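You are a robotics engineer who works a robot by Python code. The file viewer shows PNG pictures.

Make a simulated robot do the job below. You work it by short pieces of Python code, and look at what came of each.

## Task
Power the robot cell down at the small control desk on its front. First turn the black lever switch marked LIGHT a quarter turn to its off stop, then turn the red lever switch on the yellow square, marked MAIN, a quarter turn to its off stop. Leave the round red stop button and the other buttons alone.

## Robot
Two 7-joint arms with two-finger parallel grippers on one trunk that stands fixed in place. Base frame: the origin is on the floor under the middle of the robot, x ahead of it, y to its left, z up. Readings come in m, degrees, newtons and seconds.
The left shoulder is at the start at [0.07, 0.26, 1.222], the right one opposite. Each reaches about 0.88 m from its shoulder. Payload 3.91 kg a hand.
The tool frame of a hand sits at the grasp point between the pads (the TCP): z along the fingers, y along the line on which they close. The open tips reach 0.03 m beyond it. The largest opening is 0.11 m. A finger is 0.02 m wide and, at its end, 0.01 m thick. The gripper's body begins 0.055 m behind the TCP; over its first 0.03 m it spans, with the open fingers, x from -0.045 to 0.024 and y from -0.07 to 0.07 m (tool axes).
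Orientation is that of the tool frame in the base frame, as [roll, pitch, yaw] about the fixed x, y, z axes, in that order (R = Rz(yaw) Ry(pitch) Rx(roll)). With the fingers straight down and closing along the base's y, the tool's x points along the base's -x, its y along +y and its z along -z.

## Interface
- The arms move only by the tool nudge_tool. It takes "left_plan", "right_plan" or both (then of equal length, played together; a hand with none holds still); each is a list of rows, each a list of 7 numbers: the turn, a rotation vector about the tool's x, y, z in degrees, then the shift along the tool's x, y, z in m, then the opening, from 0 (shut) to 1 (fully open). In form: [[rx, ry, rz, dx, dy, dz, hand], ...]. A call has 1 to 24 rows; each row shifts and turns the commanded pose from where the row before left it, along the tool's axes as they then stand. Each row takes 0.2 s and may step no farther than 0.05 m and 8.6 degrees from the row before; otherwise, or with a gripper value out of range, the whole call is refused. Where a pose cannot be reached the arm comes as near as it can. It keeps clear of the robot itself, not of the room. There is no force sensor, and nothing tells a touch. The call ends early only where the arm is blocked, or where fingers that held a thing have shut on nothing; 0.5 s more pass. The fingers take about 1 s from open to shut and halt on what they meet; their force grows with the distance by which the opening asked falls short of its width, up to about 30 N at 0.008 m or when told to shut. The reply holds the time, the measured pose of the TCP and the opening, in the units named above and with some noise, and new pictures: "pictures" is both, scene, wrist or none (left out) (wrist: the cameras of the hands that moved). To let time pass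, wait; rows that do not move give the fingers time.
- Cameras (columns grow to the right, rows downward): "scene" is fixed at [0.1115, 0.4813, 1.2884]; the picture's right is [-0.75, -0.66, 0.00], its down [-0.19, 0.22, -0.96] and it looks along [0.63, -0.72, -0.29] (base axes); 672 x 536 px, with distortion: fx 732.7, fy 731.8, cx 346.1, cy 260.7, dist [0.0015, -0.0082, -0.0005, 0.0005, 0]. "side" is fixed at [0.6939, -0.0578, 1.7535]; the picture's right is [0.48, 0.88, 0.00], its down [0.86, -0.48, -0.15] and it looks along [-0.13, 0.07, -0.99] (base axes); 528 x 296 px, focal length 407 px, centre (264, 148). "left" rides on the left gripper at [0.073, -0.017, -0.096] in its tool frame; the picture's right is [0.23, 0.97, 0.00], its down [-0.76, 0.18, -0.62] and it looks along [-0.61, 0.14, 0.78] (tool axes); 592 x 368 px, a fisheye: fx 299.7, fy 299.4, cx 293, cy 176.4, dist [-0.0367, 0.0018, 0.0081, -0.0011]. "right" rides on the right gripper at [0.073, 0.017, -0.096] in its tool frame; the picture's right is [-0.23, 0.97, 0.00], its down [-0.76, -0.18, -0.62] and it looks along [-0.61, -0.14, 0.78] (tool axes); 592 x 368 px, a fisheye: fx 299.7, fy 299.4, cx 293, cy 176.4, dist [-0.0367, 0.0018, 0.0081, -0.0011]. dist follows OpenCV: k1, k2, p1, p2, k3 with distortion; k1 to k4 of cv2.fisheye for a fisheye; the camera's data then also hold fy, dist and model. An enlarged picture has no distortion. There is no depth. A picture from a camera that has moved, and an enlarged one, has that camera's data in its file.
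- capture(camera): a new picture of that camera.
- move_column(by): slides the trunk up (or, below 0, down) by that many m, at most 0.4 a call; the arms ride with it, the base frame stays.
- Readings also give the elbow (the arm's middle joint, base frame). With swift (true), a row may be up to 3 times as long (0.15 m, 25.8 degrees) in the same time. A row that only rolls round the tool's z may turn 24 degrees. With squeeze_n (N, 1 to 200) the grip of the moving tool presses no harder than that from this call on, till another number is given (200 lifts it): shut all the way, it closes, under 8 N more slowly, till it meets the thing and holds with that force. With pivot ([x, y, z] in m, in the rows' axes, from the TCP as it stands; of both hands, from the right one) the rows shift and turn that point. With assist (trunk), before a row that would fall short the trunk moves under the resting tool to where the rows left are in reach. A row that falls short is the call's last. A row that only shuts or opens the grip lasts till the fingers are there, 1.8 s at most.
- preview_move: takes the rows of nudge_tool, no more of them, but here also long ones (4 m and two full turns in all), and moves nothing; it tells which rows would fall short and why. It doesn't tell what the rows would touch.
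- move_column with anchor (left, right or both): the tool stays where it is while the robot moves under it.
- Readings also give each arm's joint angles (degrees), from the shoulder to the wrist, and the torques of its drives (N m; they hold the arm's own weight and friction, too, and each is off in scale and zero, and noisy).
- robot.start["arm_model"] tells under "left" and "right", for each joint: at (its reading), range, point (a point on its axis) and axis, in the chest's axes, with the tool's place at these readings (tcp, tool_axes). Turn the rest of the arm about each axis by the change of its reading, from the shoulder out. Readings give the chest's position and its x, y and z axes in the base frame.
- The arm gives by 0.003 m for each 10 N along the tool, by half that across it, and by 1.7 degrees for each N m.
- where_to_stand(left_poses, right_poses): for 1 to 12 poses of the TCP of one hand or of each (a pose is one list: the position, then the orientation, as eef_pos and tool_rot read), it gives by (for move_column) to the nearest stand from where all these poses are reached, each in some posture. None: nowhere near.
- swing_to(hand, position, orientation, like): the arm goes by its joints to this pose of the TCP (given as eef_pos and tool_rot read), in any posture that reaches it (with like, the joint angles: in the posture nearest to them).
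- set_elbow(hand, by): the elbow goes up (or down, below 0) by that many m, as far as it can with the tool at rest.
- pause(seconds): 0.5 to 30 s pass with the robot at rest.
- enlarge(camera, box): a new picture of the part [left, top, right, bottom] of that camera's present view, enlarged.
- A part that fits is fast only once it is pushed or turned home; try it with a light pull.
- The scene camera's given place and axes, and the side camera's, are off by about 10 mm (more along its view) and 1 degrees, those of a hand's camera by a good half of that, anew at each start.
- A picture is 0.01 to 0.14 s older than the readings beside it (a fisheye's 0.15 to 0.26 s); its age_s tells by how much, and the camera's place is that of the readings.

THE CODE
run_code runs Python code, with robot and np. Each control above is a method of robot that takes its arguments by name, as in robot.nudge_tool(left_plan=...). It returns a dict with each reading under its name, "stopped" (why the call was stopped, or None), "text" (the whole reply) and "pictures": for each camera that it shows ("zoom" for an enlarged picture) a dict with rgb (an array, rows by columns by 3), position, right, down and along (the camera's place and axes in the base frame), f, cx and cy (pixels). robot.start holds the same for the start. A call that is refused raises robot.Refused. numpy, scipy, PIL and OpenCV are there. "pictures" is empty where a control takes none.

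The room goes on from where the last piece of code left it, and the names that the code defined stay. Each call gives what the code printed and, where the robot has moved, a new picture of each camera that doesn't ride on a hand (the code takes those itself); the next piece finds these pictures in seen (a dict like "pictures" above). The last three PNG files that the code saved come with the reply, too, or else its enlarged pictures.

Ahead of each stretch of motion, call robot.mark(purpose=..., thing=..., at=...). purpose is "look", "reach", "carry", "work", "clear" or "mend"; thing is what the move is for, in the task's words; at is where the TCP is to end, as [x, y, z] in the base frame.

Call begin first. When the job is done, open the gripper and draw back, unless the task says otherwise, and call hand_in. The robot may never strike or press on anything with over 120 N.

Request:
begin()

```text
The code runs in /workdir/runs/start0.
t: 0.0
left_eef_pos: [0.4984, 0.1711, 1.2277]
left_tool_rot: [179.8, 0.0, -180.0]
left_gripper_width: 0.1098
left_joint angles: [135.3, 19.4, -110.1, 95.3, -83.6, 41.7, 160.6]
left_joint torques: [20.8, 0.92, 4.13, -1.67, -0.03, 0.02, 0.23]
left_elbow: [0.3355, 0.3582, 1.4743]
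right_eef_pos: [0.5691, -0.2783, 1.2]
right_tool_rot: [179.9, 0.0, -180.0]
right_gripper_width: 0.11
right_joint angles: [132.3, 23.4, -124.0, 80.3, -83.6, 39.9, 137.3]
right_joint torques: [25.9, -2.83, 4.75, -4.09, 0.04, 0.03, 0.1]
right_elbow: [0.3461, -0.3865, 1.4469]
trunk travel left (down, up): [-0.732, 0.208]
chest position: [0.0002, -0.0005, 1.2223]
chest axes: [[1.0, 0.0004, -0.0002], [-0.0004, 1.0, 0.0], [0.0002, 0.0, 1.0]]
at 0 s; pictures: scene, side
```

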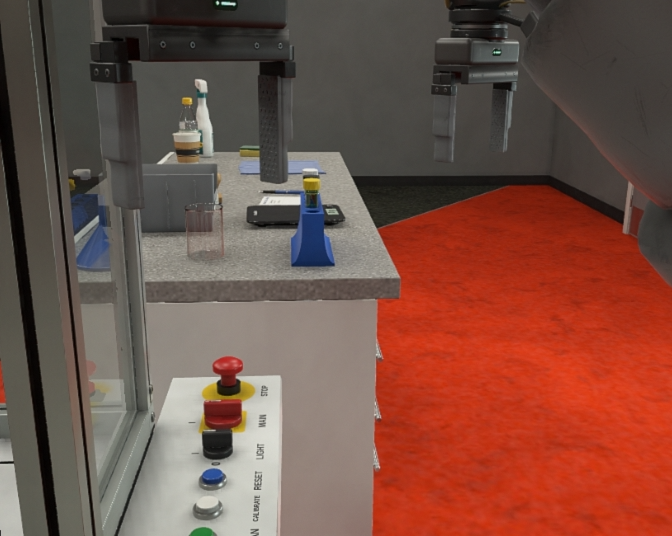

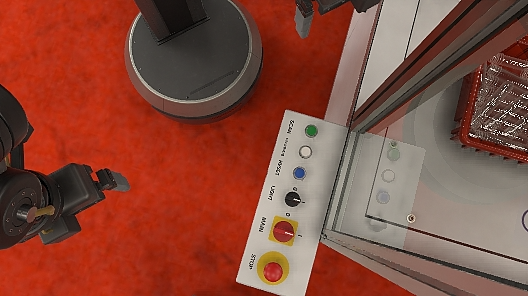

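```python
from PIL import Image
import json
print(robot.start.keys())
for k,v in robot.start['pictures'].items():
    print(k,{a:b for a,b in v.items() if a!='rgb'})
print(robot.start['arm_model'])
def sv(p,n): Image.fromarray(p['rgb']).save(n)
z1=robot.enlarge(camera='scene',box=[150,345,310,505])['pictures']['zoom']
z2=robot.enlarge(camera='side',box=[240,170,330,260])['pictures']['zoom']
for z in (z1,z2): print(z['rgb'].shape,{a:b for a,b in z.items() if a!='rgb'})
sv(z1,'z1.png');sv(z2,'z2.png')
l=robot.capture(camera='left')['pictures']['left'];sv(l,'l.png')
print({a:b for a,b in l.items() if a!='rgb'})
```

```text
dict_keys(['stopped', 'text', 't', 'left_eef_pos', 'left_tool_rot', 'left_gripper_width', 'left_joint angles', 'left_joint torques', 'left_elbow', 'right_eef_pos', 'right_tool_rot', 'right_gripper_width', 'right_joint angles', 'right_joint torques', 'right_elbow', 'trunk travel left (down, up)', 'chest position', 'chest axes', 'pictures', 'arm_model'])
scene {'position': array([0.1115, 0.4813, 1.2884]), 'right': array([-0.7512, -0.6601,  0.    ]), 'down': array([-0.1897,  0.2159, -0.9578]), 'along': array([ 0.6323, -0.7195, -0.2874]), 'f': 732.7, 'cx': 346.1, 'cy': 260.7, 'fy': 731.8, 'dist': array([ 0.0015, -0.0082, -0.0005,  0.0005,  0.    ]), 'model': 'radial', 'age_s': 0.081}
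right {'position': array([ 0.4959, -0.2622,  1.2954]), 'right': array([ 0.226 ,  0.9741, -0.0012]), 'down': array([ 0.7614, -0.176 ,  0.6239]), 'along': array([ 0.6076, -0.1419, -0.7815]), 'f': 299.7, 'cx': 293.0, 'cy': 176.4, 'fy': 299.4, 'dist': array([-0.0367,  0.0018,  0.0081, -0.0011]), 'model': 'fisheye', 'age_s': 0.22}
left {'position': array([0.4254, 0.1546, 1.3232]), 'right': array([-2.287e-01,  9.735e-01,  1.000e-04]), 'down': array([0.7613, 0.1789, 0.6233]), 'along': array([ 0.6068,  0.1427, -0.782 ]), 'f': 299.7, 'cx': 293.0, 'cy': 176.4, 'fy': 299.4, 'dist': array([-0.0367,  0.0018,  0.0081, -0.0011]), 'model': 'fisheye', 'age_s': 0.2}
side {'position': array([ 0.6939, -0.0578,  1.7535]), 'right': array([0.4842, 0.875 , 0.    ]), 'down': array([ 0.8646, -0.4784, -0.1535]), 'along': array([-0.1343,  0.0743, -0.9881]), 'f': 406.6, 'cx': 264.0, 'cy': 148.0, 'age_s': 0.068}
{'left': {'at': [135.26, 19.38, -110.08, 95.33, -83.65, 41.7, 160.62], 'range': [[-66.0, 170.0], [-23.0, 147.0], [-147.0, 147.0], [2.0, 144.0], [-84.0, 84.0], [-115.0, 115.0], [-172.0, 172.0]], 'point': [[0.0698, 0.1878, 0.0001], [0.0698, 0.2602, 0.0001], [0.1451, 0.2979, 0.0761], [0.3354, 0.3583, 0.253], [0.4499, 0.1541, 0.2545], [0.4986, 0.1712, 0.1967], [0.4986, 0.1712, 0.1417]], 'axis': [[0.0, -1.0, 0.0], [-0.7104, 0.0, 0.7038], [-0.6639, -0.3318, -0.6701], [0.587, 0.3238, -0.742], [-0.7041, -0.2481, -0.6653], [-0.3321, 0.9432, -0.0002], [-0.0002, 0.0001, 1.0]], 'slides': [False, False, False, False, False, False, False], 'tcp': [0.4986, 0.1712, 0.0067], 'tool_axes': [[-1.0, -0.0003, -0.0002], [-0.0003, 1.0, -0.0001], [0.0002, -0.0001, -1.0]]}, 'right': {'at': [132.34, 23.37, -124.03, 80.28, -83.65, 39.94, 137.32], 'range': [[-66.0, 170.0], [-23.0, 147.0], [-147.0, 147.0], [2.0, 144.0], [-84.0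, 84.0], [-115.0, 115.0], [-172.0, 172.0]], 'point': [[0.0698, -0.1877, 0.0001], [0.0698, -0.2601, 0.0001], [0.1468, -0.3051, 0.0703], [0.3457, -0.3866, 0.2281], [0.5316, -0.2443, 0.2284], [0.5682, -0.278, 0.1689], [0.5682, -0.278, 0.1139]], 'axis': [[0.0, -1.0, 0.0], [0.6737, 0.0, -0.739], [0.6784, -0.3967, 0.6184], [-0.3942, 0.5137, 0.762], [0.5639, -0.5195, 0.642], [0.6776, 0.7355, -0.0001], [0.0, -0.0001, -1.0]], 'slides': [False, False, False, False, False, False, False], 'tcp': [0.5682, -0.278, -0.0211], 'tool_axes': [[-1.0, -0.0004, 0.0], [-0.0004, 1.0, -0.0001], [0.0, -0.0001, -1.0]]}}
(538, 672, 3) {'position': array([0.1115, 0.4813, 1.2884]), 'right': array([-0.7512, -0.6601,  0.    ]), 'down': array([-0.1897,  0.2159, -0.9578]), 'along': array([ 0.6323, -0.7195, -0.2874]), 'f': 2456.0, 'cx': 725.3, 'cy': -283.1, 'age_s': 0.081}
(296, 528, 3) {'position': array([ 0.6939, -0.0578,  1.7535]), 'right': array([0.4842, 0.875 , 0.    ]), 'down': array([ 0.8646, -0.4784, -0.1535]), 'along': array([-0.1343,  0.0743, -0.9881]), 'f': 1337.3, 'cx': 194.9, 'cy': -72.4, 'age_s': 0.068}
{'position': array([0.4254, 0.1546, 1.3232]), 'right': array([-2.287e-01,  9.735e-01,  1.000e-04]), 'down': array([0.7613, 0.1789, 0.6233]), 'along': array([ 0.6068,  0.1427, -0.782 ]), 'f': 299.7, 'cx': 293.0, 'cy': 176.4, 'fy': 299.4, 'dist': array([-0.0367,  0.0018,  0.0081, -0.0011]), 'model': 'fisheye', 'age_s': 0.2}
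at 0 s; pictures: z1.png, z2.png, l.png
```

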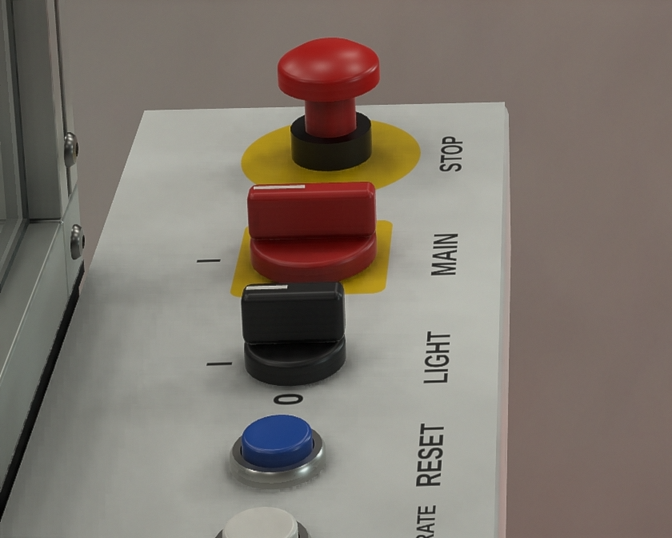

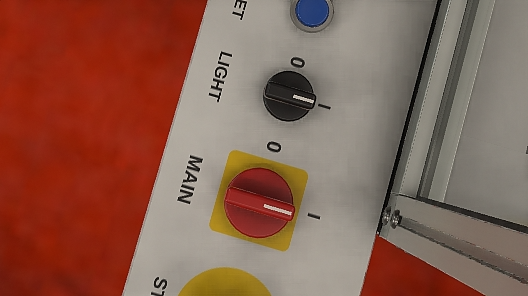

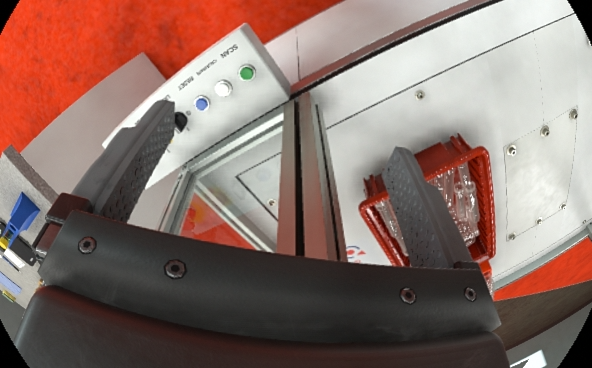

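```python
r=robot.capture(camera='right')['pictures']['right'];sv(r,'r.png')
z3=robot.enlarge(camera='side',box=[255,185,335,250])['pictures']['zoom']
z4=robot.enlarge(camera='scene',box=[165,385,277,475])['pictures']['zoom']
for z in (z3,z4): print(z['rgb'].shape,{a:b for a,b in z.items() if a in('f','cx','cy')})
def svb(p,n,s=2): 
    im=Image.fromarray(p['rgb']); im.resize((im.width*s,im.height*s),Image.LANCZOS).save(n)
svb(r,'r.png');svb(z3,'z3.png');svb(z4,'z4.png')
```

```text
(296, 528, 3) {'f': 1851.7, 'cx': 122.8, 'cy': -168.5}
(538, 672, 3) {'f': 4365.9, 'cx': 1081.8, 'cy': -741.9}
at 0 s; pictures: r.png, z3.png, z4.png
```

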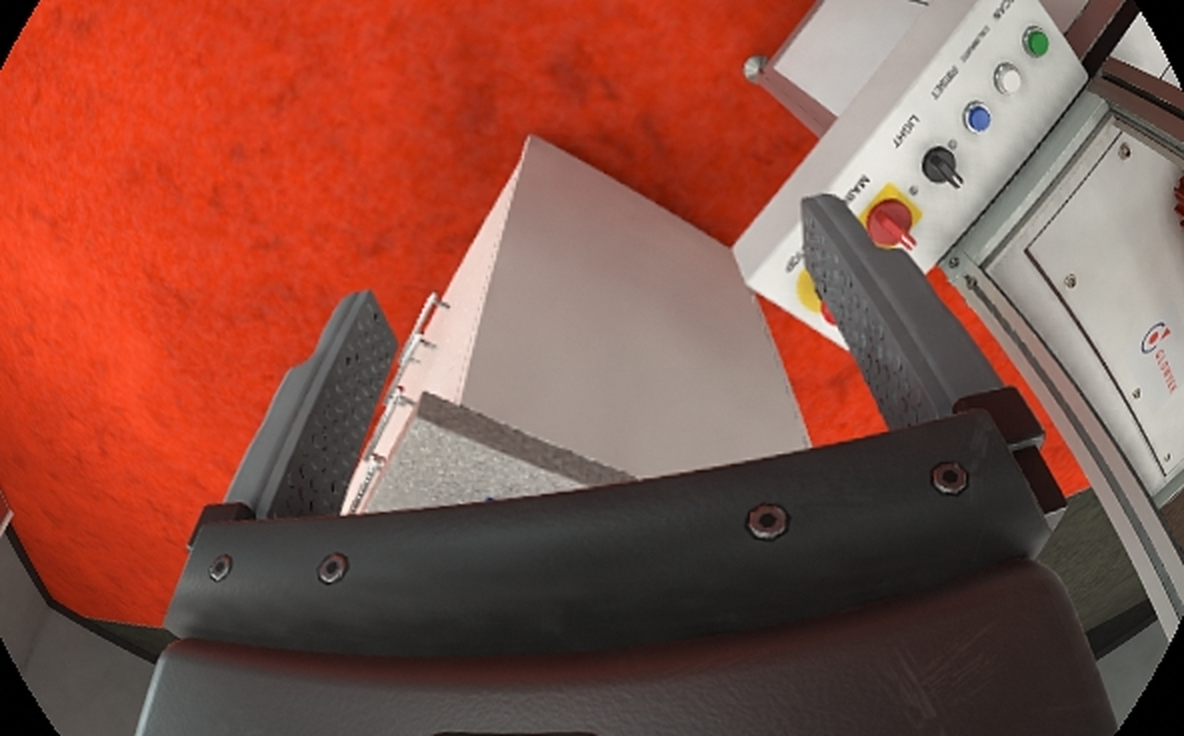

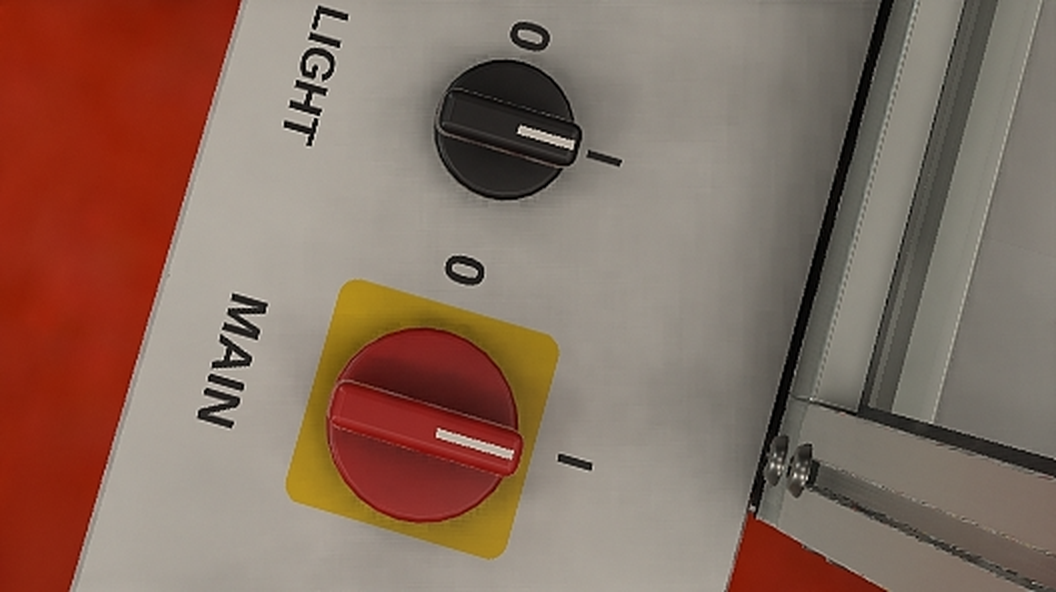

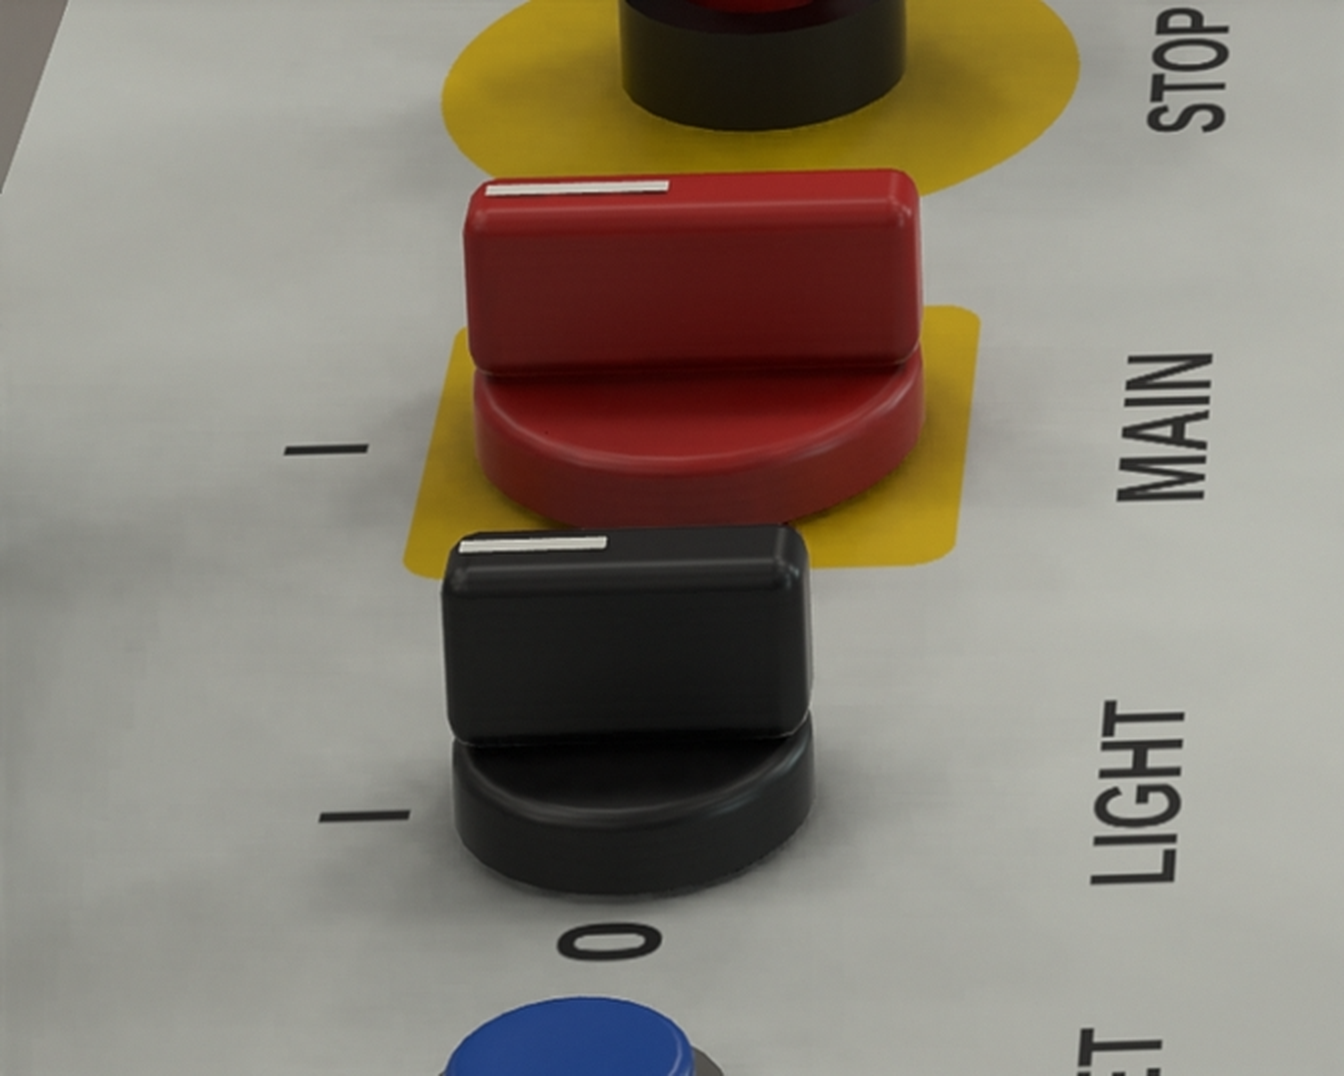

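```python
import cv2
def ray(p,u,v):
    K=np.array([[p['f'],0,p['cx']],[0,p.get('fy',p['f']),p['cy']],[0,0,1.]])
    pt=np.array([[[u,v]]],float)
    m=p.get('model')
    if m=='fisheye': x,y=cv2.fisheye.undistortPoints(pt,K,np.array(p['dist'],float))[0,0]
    elif m=='radial': x,y=cv2.undistortPoints(pt,K,np.array(p['dist'],float))[0,0]
    else: x,y=(u-p['cx'])/p['f'],(v-p['cy'])/p['f']
    d=x*p['right']+y*p['down']+p['along']
    return np.array(p['position']),d/np.linalg.norm(d)
def tri(rs):
    A=np.zeros((3,3));b=np.zeros(3)
    for o,d in rs:
        M=np.eye(3)-np.outer(d,d);A+=M;b+=M@o
    x=np.linalg.solve(A,b)
    return x,[round(float(np.linalg.norm(np.cross(x-o,d))),4) for o,d in rs]
def h(u,s=2): return (u+.5)/s-.5
pts={'L_in':((518,131),(606,542)),'L_out':((574,145),(460,546)),'M_in':((437,433),(668,186)),'M_out':((513,454),(486,190)),
'L_I':((604,158),(364,816)),'M_I':((575,462),(326,449)),'L_O':((530,37),(609,941))}
for k,(a,b) in pts.items():
    x,e=tri([ray(z3,h(a[0]),h(a[1])),ray(z4,h(b[0]),h(b[1]))]);print(k,x.round(4),e)
zr=robot.enlarge(camera='right',box=[400,50,520,135])['pictures']['zoom']
zl=robot.enlarge(camera='left',box=[150,55,280,145])['pictures']['zoom']
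svb(zr,'zr.png');svb(zl,'zl.png')
for z in (zr,zl): print(z['rgb'].shape,{a:b for a,b in z.items() if a!='rgb'})
```

```text
L_in [0.7077 0.0168 0.8641] [0.0073, 0.0073]
L_out [0.717  0.0269 0.8644] [0.0073, 0.0073]
M_in [ 0.7602 -0.0344  0.8636] [0.0078, 0.0078]
M_out [ 0.7731 -0.021   0.8638] [0.0078, 0.0078]
L_I [0.724  0.0346 0.8359] [0.0076, 0.0076]
M_I [ 0.7845 -0.0076  0.8353] [0.008, 0.008]
L_O [0.6894 0.033  0.8361] [0.0073, 0.0073]
(592, 592, 3) {'position': array([ 0.4959, -0.2622,  1.2954]), 'right': array([ 0.226 ,  0.9741, -0.0012]), 'down': array([ 0.7614, -0.176 ,  0.6239]), 'along': array([ 0.6076, -0.1419, -0.7815]), 'f': 848.8, 'cx': -321.0, 'cy': 612.3, 'age_s': 0.22}
(592, 592, 3) {'position': array([0.4254, 0.1546, 1.3232]), 'right': array([-2.287e-01,  9.735e-01,  1.000e-04]), 'down': array([0.7613, 0.1789, 0.6233]), 'along': array([ 0.6068,  0.1427, -0.782 ]), 'f': 1143.3, 'cx': 641.9, 'cy': 628.9, 'age_s': 0.2}
at 0 s; pictures: zr.png, zl.png
```

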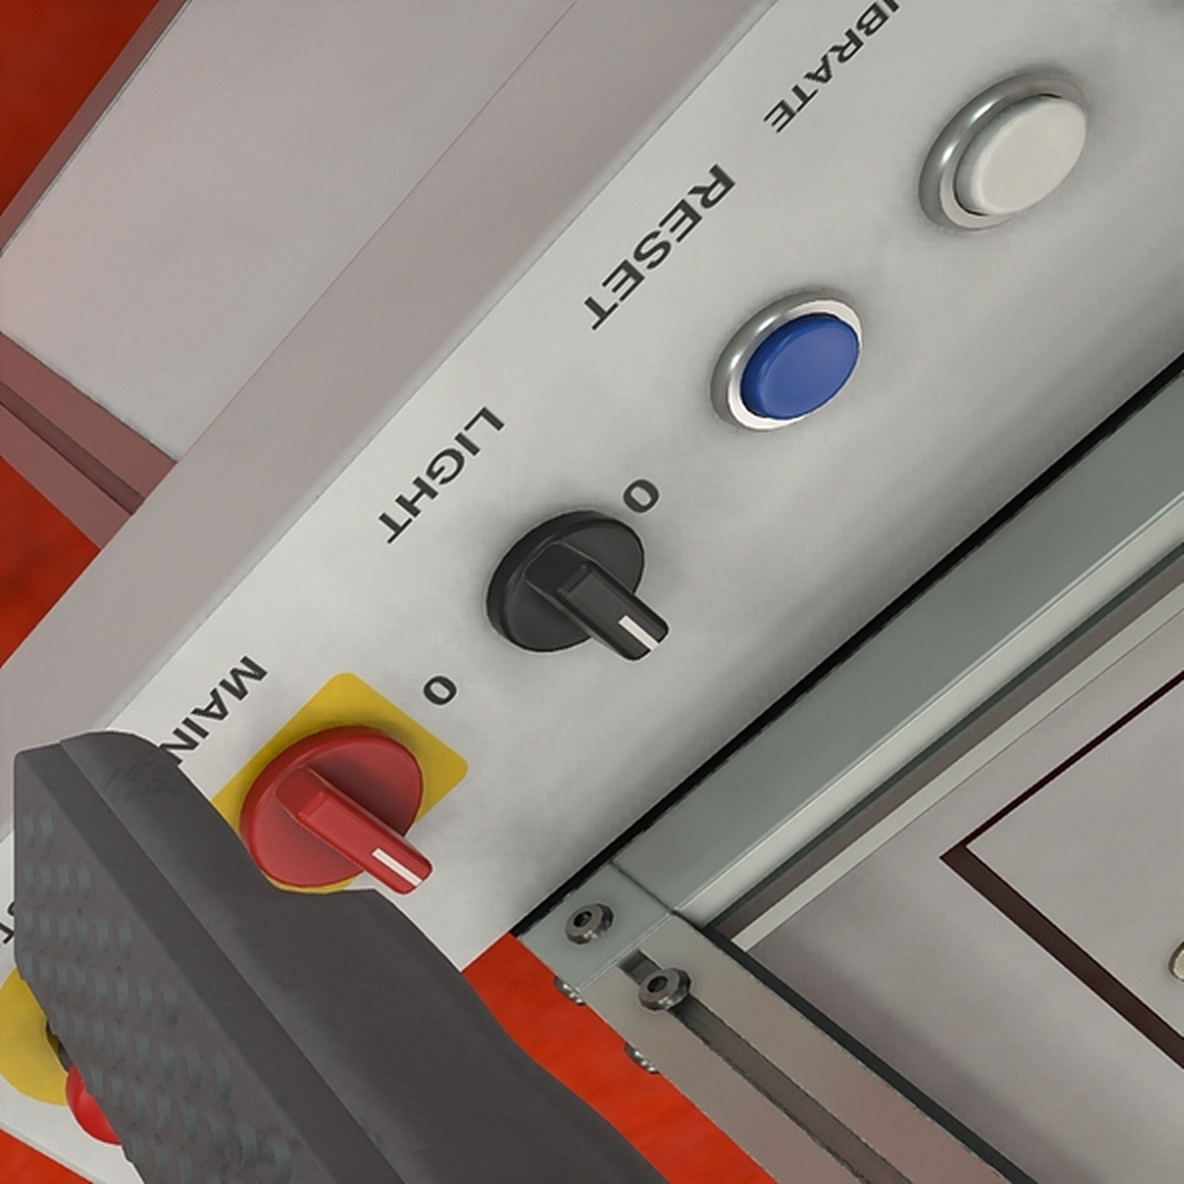

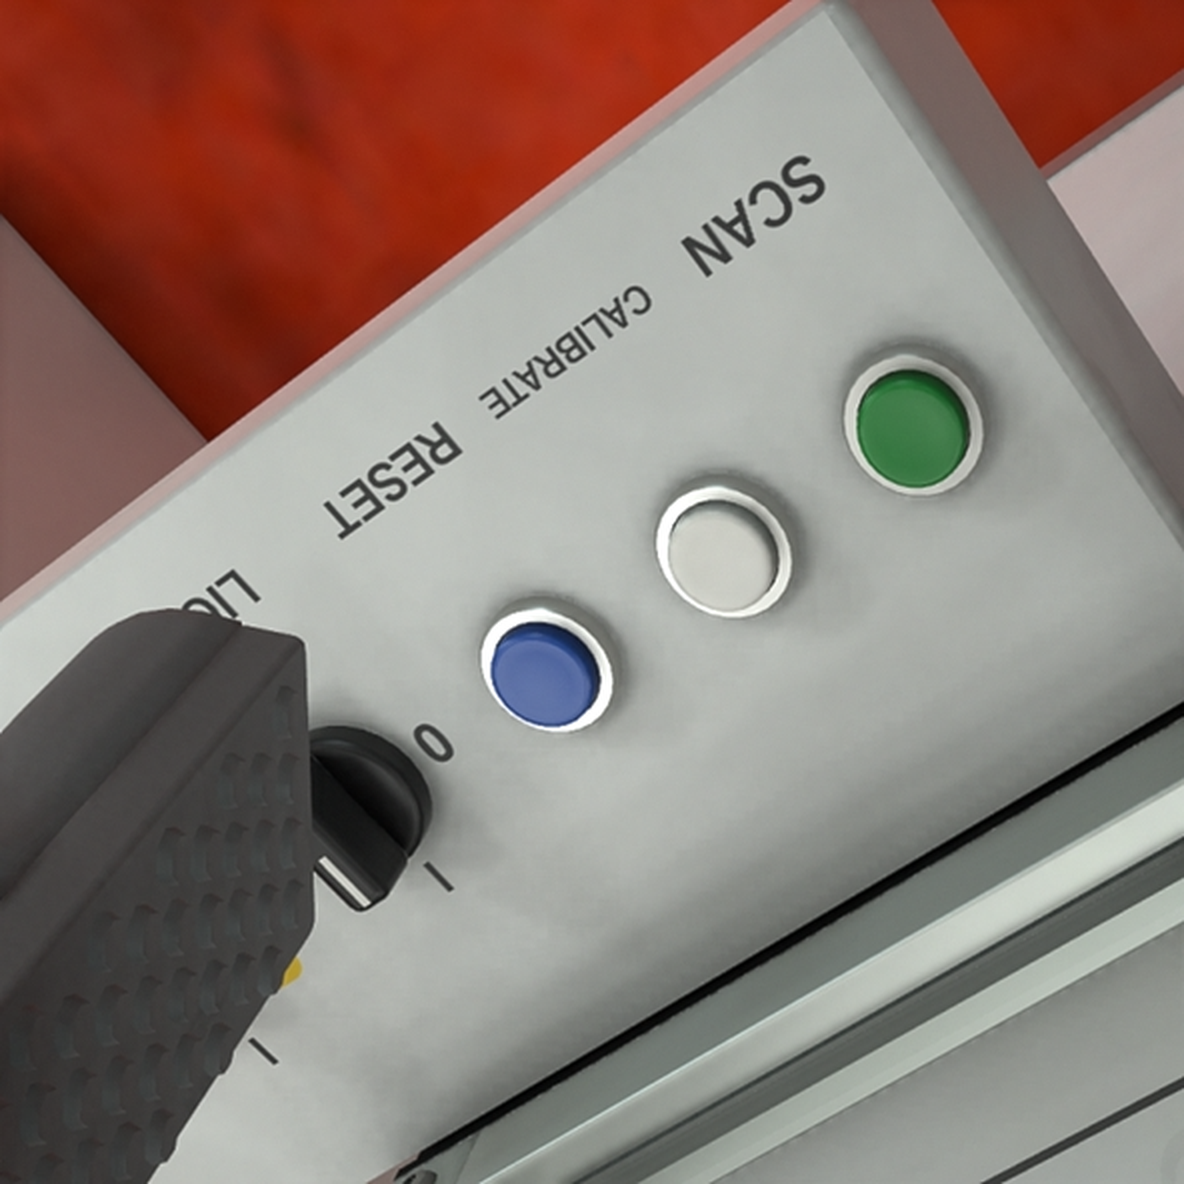

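```python
from scipy.optimize import least_squares
from scipy.spatial.transform import Rotation as Ro
S=robot.start
def pose(s,hand): return np.array(s[hand+'_eef_pos']),Ro.from_euler('xyz',s[hand+'_tool_rot'],degrees=True).as_matrix()
obs=[]
def add(cam,p,d,s=2):
    for k,(u,v) in d.items(): obs.append((cam,p,k,h(u,s),h(v,s)))
add('side',z3,{k:v[0] for k,v in pts.items()});add('side',z3,{'M_O':(465,270),'bolt1':(774,461),'bolt2':(797,471)})
add('scene',z4,{k:v[1] for k,v in pts.items()})
add('scene',z1,{'blue':(277,434),'bolt1':(80,242),'bolt2':(74,149)},1)
add('side',z2,{'blue':(312,10)},1)
add('right',zr,{'L_in':(623,619),'L_out':(654,646),'M_in':(377,852),'M_out':(417,885),'L_O':(641,496),'M_O':(439,690),'blue':(806,369),'white':(1028,155),'bolt1':(585,920),'bolt2':(659,986)})
add('left',zl,{'L_in':(321,859),'L_out':(366,904),'L_O':(433,743),'L_I':(438,877),'M_I':(263,1051),'blue':(543,680),'white':(722,561)})
cams=['scene','side','left','right']
def corr(p,c):
    M=np.stack([p['right'],p['down'],p['along']],1)
    M2=M@Ro.from_rotvec(c[3:]).as_matrix()
    q=dict(p);q['position']=p['position']+M@c[:3];q['right'],q['down'],q['along']=M2.T
    return q
def BA():
    names=sorted({o[2] for o in obs})
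    X0=np.array([tri([ray(o[1],o[3],o[4]) for o in obs if o[2]==n])[0] for n in names])
    def f(x):
        C=x[:24].reshape(4,6);X=x[24:].reshape(-1,3);r=[]
        for cam,p,k,u,v in obs:
            q=corr(p,C[cams.index(cam)]);o,d=ray(q,u,v)
            r+=list(np.cross(X[names.index(k)]-o,d)/(0.0008 if k[0] in 'bw' else 0.0004))
        for i in range(4):
            s=1 if i<2 else .55
            r+=list(C[i,:3]/(np.array([.006,.006,.01])*s))+list(C[i,3:]/(np.radians(.6)*s))
        return np.array(r)
    s=least_squares(f,np.r_[np.zeros(24),X0.ravel()])
    cov=np.linalg.inv(s.jac.T@s.jac)
    C=s.x[:24].reshape(4,6);X=dict(zip(names,s.x[24:].reshape(-1,3)))
    print('cost',s.cost)
    for i,n in enumerate(names): print(n,X[n].round(4),np.sqrt(np.diag(cov))[24+3*i:27+3*i].round(4))
    print(np.c_[C[:,:3]*1000,np.degrees(C[:,3:])].round(2))
    return dict(zip(cams,C)),X
C,X=BA()
svb(S['pictures']['side'],'side.png',3);svb(S['pictures']['scene'],'scene.png',2);svb(l,'l.png',2)
```

```text
cost 6.667298022738349
L_I [0.7256 0.0253 0.8469] [0.0045 0.0031 0.0064]
L_O [0.6913 0.0239 0.8468] [0.0042 0.003  0.0063]
L_in [0.7093 0.0081 0.875 ] [0.0043 0.003  0.0061]
L_out [0.7186 0.0177 0.8749] [0.0044 0.003  0.0061]
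M_I [ 0.7853 -0.0164  0.8471] [0.005  0.0031 0.0066]
M_O [ 0.7328 -0.0175  0.8468] [0.0046 0.0031 0.0065]
M_in [ 0.7612 -0.0427  0.8755] [0.0047 0.003  0.0062]
M_out [ 0.7743 -0.0299  0.8752] [0.0048 0.003  0.0062]
blue [0.6653 0.0492 0.8563] [0.0041 0.0031 0.0062]
bolt1 [0.8055 0.0242 0.8635] [0.0051 0.0032 0.0064]
bolt2 [0.8056 0.024  0.8997] [0.005  0.0031 0.006 ]
white [0.6298 0.085  0.8557] [0.0039 0.0031 0.0065]
[[ 1.94 -3.45  6.43  0.62  0.55 -0.38]
 [-0.9   2.11 -3.09 -0.3   0.07 -0.3 ]
 [ 1.83 -1.23  0.69  0.11  0.17 -0.04]
 [ 0.21  0.35  1.04 -0.07 -0.02  0.21]]
at 0 s; pictures: side.png, scene.png, l.png
```

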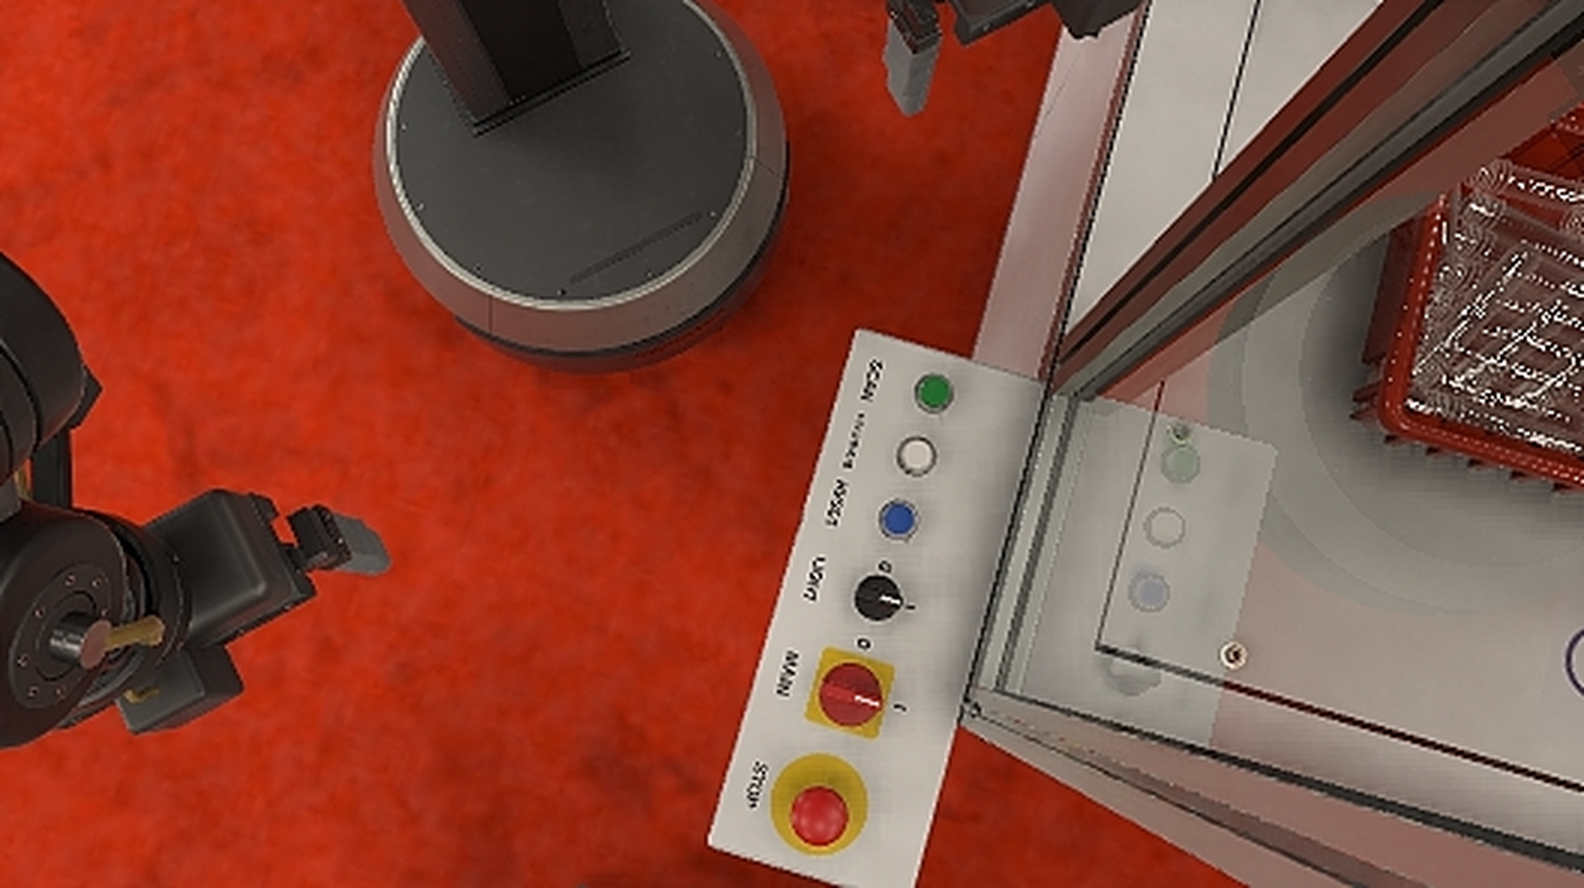

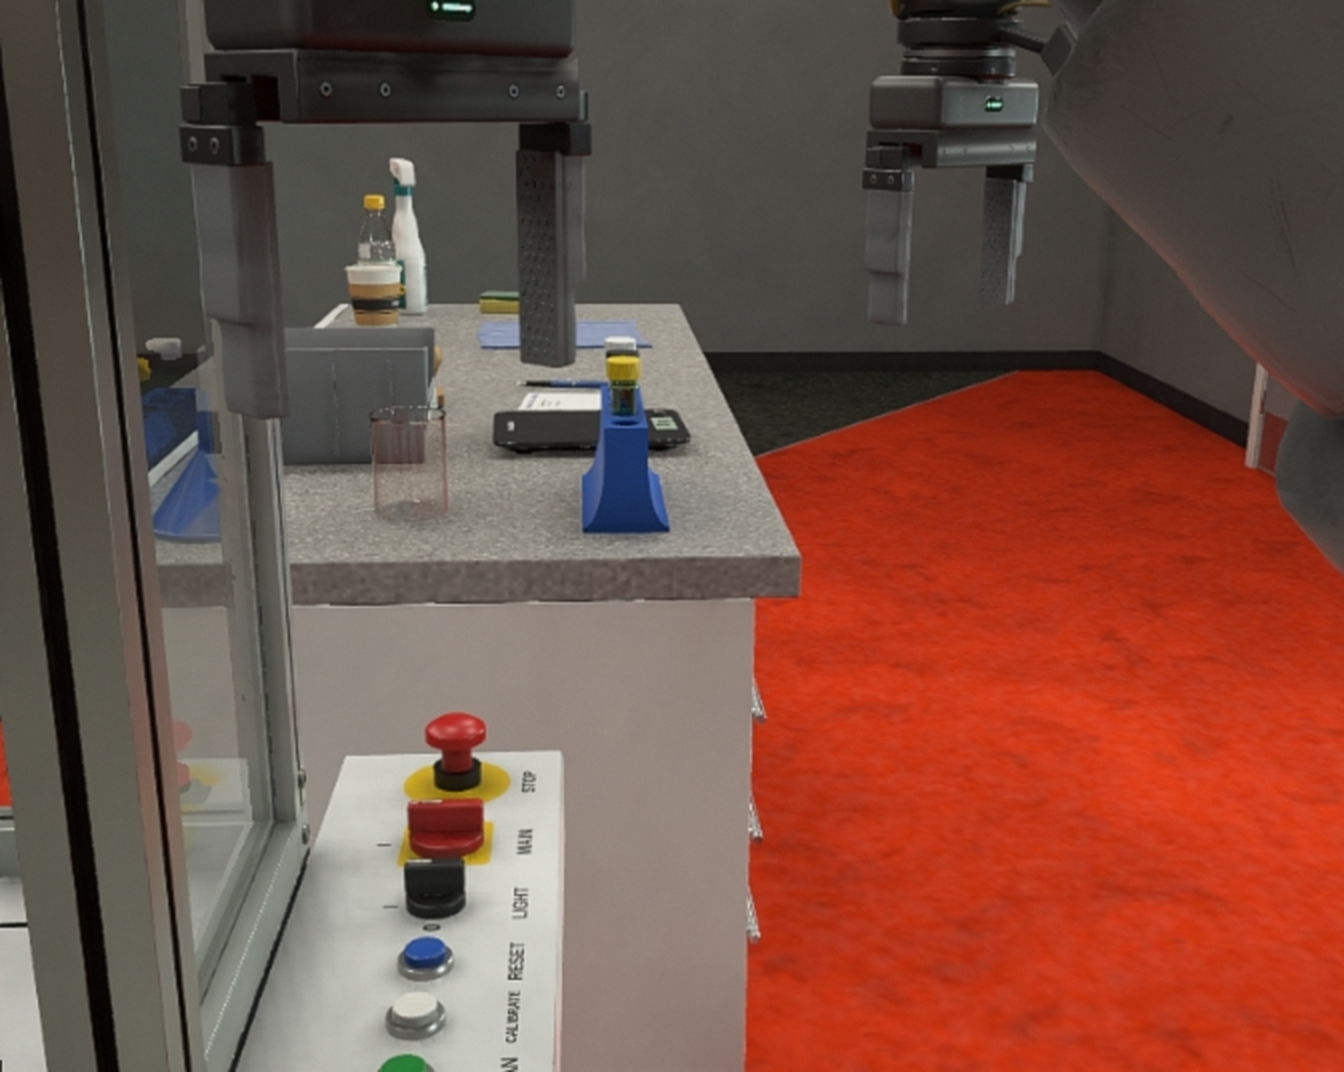

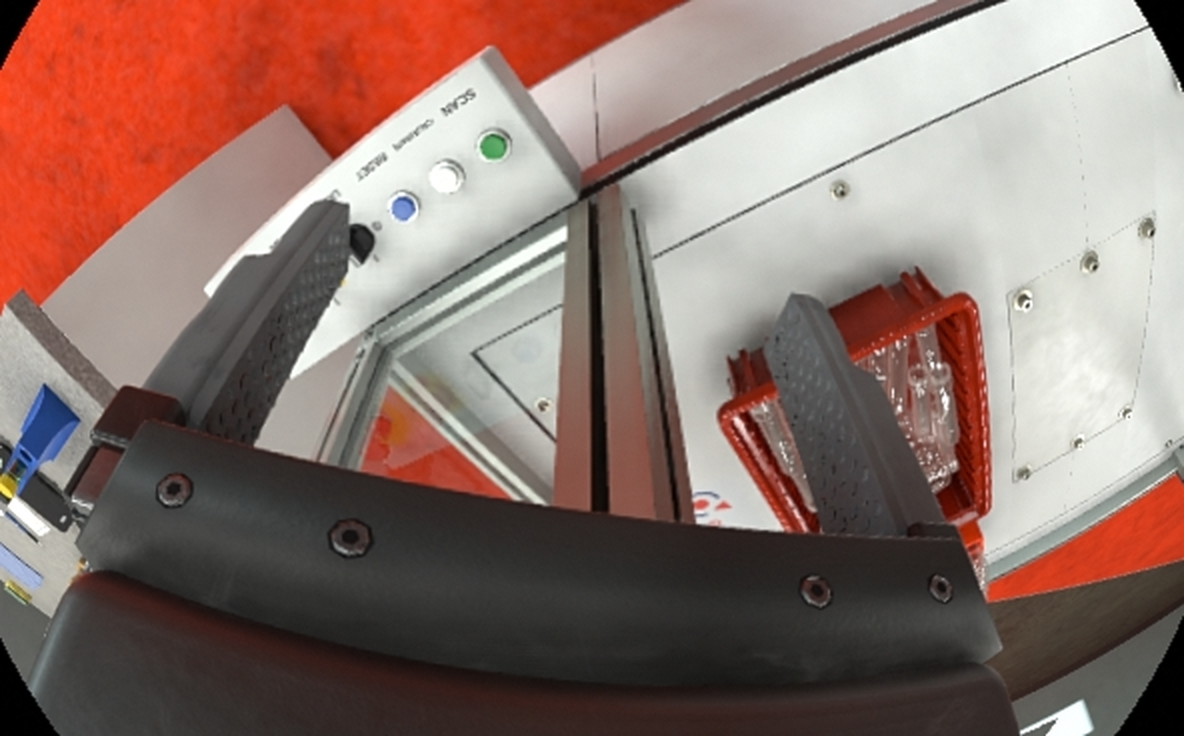

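```python
R0=np.diag([-1.,1,-1])
def Rz(a): return Ro.from_euler('z',a,degrees=True).as_matrix()
def eul(R): return list(Ro.from_matrix(R).as_euler('xyz',degrees=True))
Lc=np.array([.7077,.0074,.888]);Mc=np.array([.7585,-.0432,.888])
for nm,c in (('L',Lc),('M',Mc)):
    for hand in ('right','left'):
        ps=[list(c)+eul(Rz(a)@R0) for a in (45,90,135)]
        try:
            o=robot.where_to_stand(**{hand+'_poses':ps});print(nm,hand,o['text'])
        except robot.Refused as e: print(e)
AM=S['arm_model']
def fk(q,hand='right',full=False):
    m=AM[hand];R=np.eye(3);t=np.zeros(3);P=[];A=[]
    for i in range(7):
        p=np.array(m['point'][i]);a=np.array(m['axis'][i]);a=a/np.linalg.norm(a)
        P.append(R@p+t);A.append(R@a)
        Ri=Ro.from_rotvec(a*np.radians(q[i]-m['at'][i])).as_matrix()
        t=t+R@(p-Ri@p);R=R@Ri
    out=(R@np.array(m['tcp'])+t,R@np.array(m['tool_axes']).T)
    return out+(np.array(P),np.array(A)) if full else out
q=np.array(AM['right']['at'])
for e in (2,10,20,30,40,60):
    print(e,[round(np.linalg.norm((lambda P:P[5]-P[1])(fk([q[0],q[1],q[2],e,f,q[5],q[6]],full=True)[2])),3) for f in (-84,-40,0,40,84)])
```

```text
L right by: None
L left by: None
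M right by: None
M left by: None
2 [np.float64(0.624), np.float64(0.673), np.float64(0.689), np.float64(0.673), np.float64(0.624)]
10 [np.float64(0.626), np.float64(0.675), np.float64(0.691), np.float64(0.675), np.float64(0.626)]
20 [np.float64(0.625), np.float64(0.672), np.float64(0.688), np.float64(0.672), np.float64(0.625)]
30 [np.float64(0.619), np.float64(0.665), np.float64(0.681), np.float64(0.665), np.float64(0.619)]
40 [np.float64(0.609), np.float64(0.653), np.float64(0.668), np.float64(0.653), np.float64(0.609)]
60 [np.float64(0.576), np.float64(0.615), np.float64(0.628), np.float64(0.615), np.float64(0.576)]
at 0 s; pictures: scene, side
```

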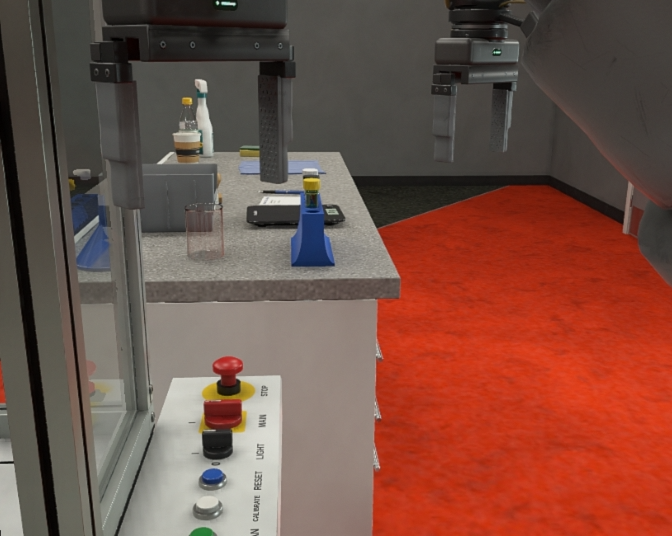

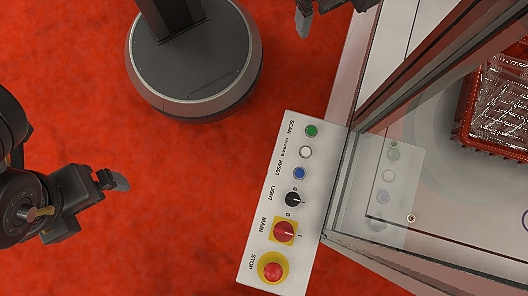

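```python
def onz(cam,p,u,v,z,s=2):
    o,d=ray(corr(p,C[cam]),h(u,s),h(v,s));return o+d*(z-o[2])/d[2]
def proj(p,P):
    M=np.stack([p['right'],p['down'],p['along']],1);c=(np.atleast_2d(P)-p['position'])@M
    K=np.array([[p['f'],0,p['cx']],[0,p.get('fy',p['f']),p['cy']],[0,0,1.]])
    m=p.get('model')
    if m=='fisheye': return cv2.fisheye.projectPoints(c[None],np.zeros(3),np.zeros(3),K,np.array(p['dist'],float))[0][0]
    return cv2.projectPoints(c,np.zeros(3),np.zeros(3),K,np.array(p['dist'],float) if m=='radial' else None)[0][:,0]
d=X['M_O']-X['L_O'];print('row dir',np.degrees(np.arctan2(d[1],d[0])))
for k in 'LM':
    d=X[k+'_out']-X[k+'_in'];print(k,np.degrees(np.arctan2(d[1],d[0])))
n=np.array([1,1,0])/2**.5;t=np.array([1,-1,0])/2**.5
def nt(P): return np.round([P@n,P@t,P[2]],4)
def ont(cam,p,u,v,tv,s=2):
    o,d=ray(corr(p,C[cam]),h(u,s),h(v,s));return o+d*(tv-o@t)/(d@t)
print('L disc',nt(onz('side',z3,505,129,.855)),'M disc',nt(onz('side',z3,423,424,.855)))
print('L sides',nt(onz('side',z3,520,103,.872)),nt(onz('side',z3,506,152,.872)))
print('M sides',nt(onz('side',z3,434,404,.872)),nt(onz('side',z3,420,453,.872)))
print('L ends',nt(ont('scene',z4,444,620,.4952)),nt(ont('scene',z4,810,610,.4952)),'base',nt(ont('scene',z4,630,738,.4952-.0055)))
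print('M ends',nt(ont('scene',z4,465,260,.567)),nt(ont('scene',z4,921,250,.567)),'base',nt(ont('scene',z4,690,371,.567-.0055)))
print('wall',nt(onz('side',z3,815,260,.847)))
print('stop',nt(tri([ray(corr(z1,C['scene']),329,62),ray(corr(S['pictures']['side'],C['side']),h(819,3),h(816,3))])[0]))
def tool_R(lever_deg,lean,az):
    # tool z fixed, leaning so the wrist lies toward az; closing axis square to the lever
    z=-np.array([np.sin(np.radians(lean))*np.cos(np.radians(az)),np.sin(np.radians(lean))*np.sin(np.radians(az)),np.cos(np.radians(lean))])
    d=-np.array([np.cos(np.radians(lever_deg)),np.sin(np.radians(lever_deg)),0])
    y=np.cross(z,d);y/=np.linalg.norm(y);return np.stack([np.cross(y,z),y,z],1)
for nm,c in (('L',Lc),('M',Mc)):
    for lean in (4,6,8,10,12,14,16,18,20):
        ps=[]
        for a in (45,75,105,138):
            R=tool_R(a,lean,203);tip=np.r_[c[:2],.862]
            ps+=[list(tip-.03*R[:,2])+eul(R),list(tip-.07*R[:,2])+eul(R)]
        w=tip-.22*R[:,2]
        print(nm,lean,robot.where_to_stand(right_poses=ps)['text'],round(np.hypot(w[0]-.07,w[1]+.26),3),w[2].round(3))
```

```text
row dir -44.903022700288474
L 45.87798461696008
M 44.32283392988665
L disc [0.5054 0.4955 0.855 ] M disc [0.5056 0.5683 0.855 ]
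L sides [0.5061 0.4894 0.872 ] [0.506  0.5014 0.872 ]
M sides [0.5057 0.5625 0.872 ] [0.5057 0.5743 0.872 ]
L ends [0.5226 0.4952 0.8675] [0.4882 0.4952 0.8675] base [0.505  0.4897 0.8576]
M ends [0.5287 0.567  0.8682] [0.4823 0.567  0.8681] base [0.5057 0.5615 0.8579]
wall [0.5866 0.5044 0.847 ]
stop [0.505  0.6516 0.8874]
L 4 by: None 0.676 1.081
L 6 by: None 0.668 1.081
L 8 by: None 0.661 1.08
L 10 by: -0.1 0.653 1.079
L 12 by: -0.1 0.646 1.077
L 14 by: -0.1 0.638 1.075
L 16 by: -0.1 0.631 1.073
L 18 by: -0.1 0.624 1.071
L 20 by: -0.1 0.616 1.069
M 4 by: None 0.707 1.081
M 6 by: None 0.699 1.081
M 8 by: None 0.691 1.08
M 10 by: None 0.684 1.079
M 12 by: None 0.676 1.077
M 14 by: None 0.669 1.075
M 16 by: None 0.661 1.073
M 18 by: -0.1 0.654 1.071
M 20 by: -0.1 0.647 1.069
at 0 s; pictures: scene, side
```

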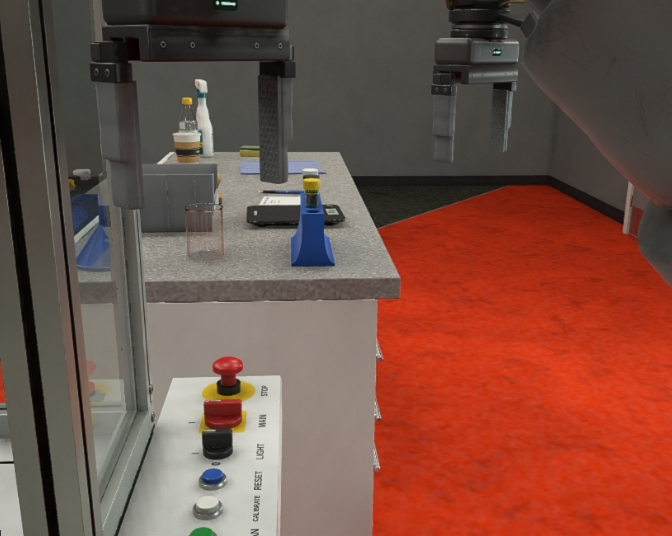

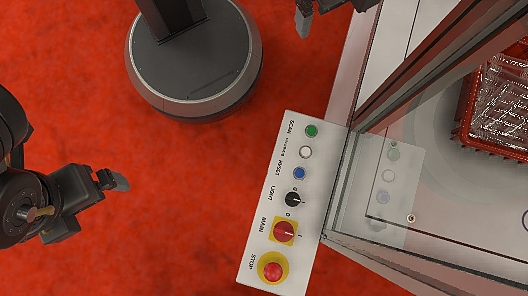

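```python
rng=np.array(AM['right']['range'])
def ik(p,R,chz,q0,w=2e-5):
    def f(q):
        pp,RR=fk(q)
        return np.r_[pp+[0,0,chz]-p,0.2*Ro.from_matrix(RR@R.T).as_rotvec(),w*(q-q0)]
    s=least_squares(f,np.clip(q0,rng[:,0]+.6,rng[:,1]-.6),bounds=(rng[:,0]+.5,rng[:,1]-.5))
    return s.x,np.linalg.norm(s.fun[:6])
qs=np.array(S['right_joint angles'])
for chz in (1.222,1.122,1.08):
  for nm,c,leans in (('L',Lc,(6,10,14)),('M',Mc,(12,14,16,18,22))):
    for lean in leans:
        R=tool_R(45,lean,203);tip=np.r_[c[:2],.864]
        q,e=ik(tip-.03*R[:,2],R,chz,qs,5e-6)
        P=fk(q,full=True)[2]+[0,0,chz]
        print(chz,nm,lean,q.round(0),round(e,4),'elbow',P[3].round(2),P[4].round(2))
def rows_to(p0,R0_,targets):
    rows=[]
    for p,R,g in targets:
        rows.append([float(x) for x in np.r_[Ro.from_matrix(R0_.T@R).as_rotvec(degrees=True),R0_.T@(p-p0),g]])
        p0,R0_=p,R
    return rows
p0,Rs=pose(S,'right')
R=tool_R(45,10,203)
print(robot.preview_move(right_plan=rows_to(p0,Rs,[(np.r_[Lc[:2],.864]-k*R[:,2],R,.3) for k in (.2,.12,.07,.03)]))['text'])
```

```text
1.222 L 6 [  88.  -22. -146.   21.  -49.   44.  111.] 0.0143 elbow [ 0.41 -0.11  1.19] [0.61 0.01 1.13]
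1.222 L 10 [  88.  -22. -146.   21.  -48.   43.  111.] 0.0025 elbow [ 0.41 -0.1   1.18] [0.61 0.01 1.13]
1.222 L 14 [  93.  -16. -142.   38.  -42.   31.  118.] 0.0 elbow [ 0.43 -0.14  1.22] [ 0.61 -0.01  1.13]
1.222 M 12 [  87.  -16. -146.   18.  -42.   42.  108.] 0.0157 elbow [ 0.43 -0.14  1.17] [ 0.64 -0.05  1.13]
1.222 M 14 [  86.  -16. -146.   18.  -42.   41.  108.] 0.0099 elbow [ 0.43 -0.14  1.17] [ 0.64 -0.05  1.12]
1.222 M 16 [  86.  -16. -146.   18.  -41.   40.  108.] 0.0041 elbow [ 0.43 -0.14  1.17] [ 0.64 -0.05  1.12]
1.222 M 18 [  89.  -14. -146.   26.  -37.   36.  113.] 0.0 elbow [ 0.43 -0.15  1.19] [ 0.64 -0.06  1.12]
1.222 M 22 [  92.   -9. -139.   38.  -36.   23.  112.] 0.0 elbow [ 0.44 -0.18  1.21] [ 0.63 -0.07  1.13]
1.122 L 6 [  99.  -22. -146.   26.  -53.   52.  111.] 0.0092 elbow [ 0.41 -0.11  1.15] [0.61 0.01 1.12]
1.122 L 10 [ 103.  -19. -146.   36.  -45.   47.  120.] 0.0 elbow [ 0.42 -0.12  1.18] [0.61 0.   1.12]
1.122 L 14 [ 104.  -14. -136.   44.  -48.   34.  117.] 0.0 elbow [ 0.43 -0.15  1.19] [ 0.6  -0.01  1.13]
1.122 M 12 [  97.  -16. -146.   22.  -48.   49.  107.] 0.01 elbow [ 0.43 -0.14  1.14] [ 0.64 -0.04  1.12]
1.122 M 14 [  97.  -16. -146.   22.  -47.   48.  107.] 0.004 elbow [ 0.43 -0.14  1.14] [ 0.64 -0.04  1.12]
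1.122 M 16 [ 100.  -14. -146.   31.  -41.   44.  113.] 0.0 elbow [ 0.43 -0.15  1.16] [ 0.64 -0.05  1.12]
1.122 M 18 [ 102.  -11. -143.   37.  -41.   38.  114.] 0.0 elbow [ 0.43 -0.17  1.17] [ 0.64 -0.06  1.12]
1.122 M 22 [ 103.   -6. -135.   46.  -43.   26.  112.] 0.0 elbow [ 0.44 -0.2   1.18] [ 0.63 -0.07  1.12]
1.08 L 6 [ 104.  -21. -146.   28.  -54.   55.  111.] 0.0101 elbow [ 0.41 -0.11  1.14] [0.61 0.01 1.12]
1.08 L 10 [ 107.  -19. -146.   36.  -46.   51.  119.] 0.0 elbow [ 0.41 -0.12  1.16] [0.61 0.01 1.12]
1.08 L 14 [ 109.  -14. -136.   45.  -50.   38.  117.] 0.0 elbow [ 0.42 -0.15  1.17] [ 0.6  -0.    1.13]
1.08 M 12 [ 101.  -16. -146.   24.  -50.   52.  107.] 0.0107 elbow [ 0.43 -0.14  1.13] [ 0.64 -0.04  1.11]
1.08 M 14 [ 101.  -16. -146.   23.  -49.   51.  107.] 0.0046 elbow [ 0.43 -0.14  1.12] [ 0.64 -0.04  1.11]
1.08 M 16 [ 104.  -14. -146.   31.  -44.   48.  112.] 0.0 elbow [ 0.43 -0.15  1.14] [ 0.64 -0.05  1.11]
1.08 M 18 [ 106.  -11. -143.   38.  -42.   41.  114.] 0.0 elbow [ 0.43 -0.17  1.16] [ 0.63 -0.06  1.12]
1.08 M 22 [ 107.   -7. -134.   46.  -45.   29.  112.] 0.0 elbow [ 0.43 -0.19  1.17] [ 0.63 -0.07  1.12]
every row is in reach
at 0 s; pictures: scene, side
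```

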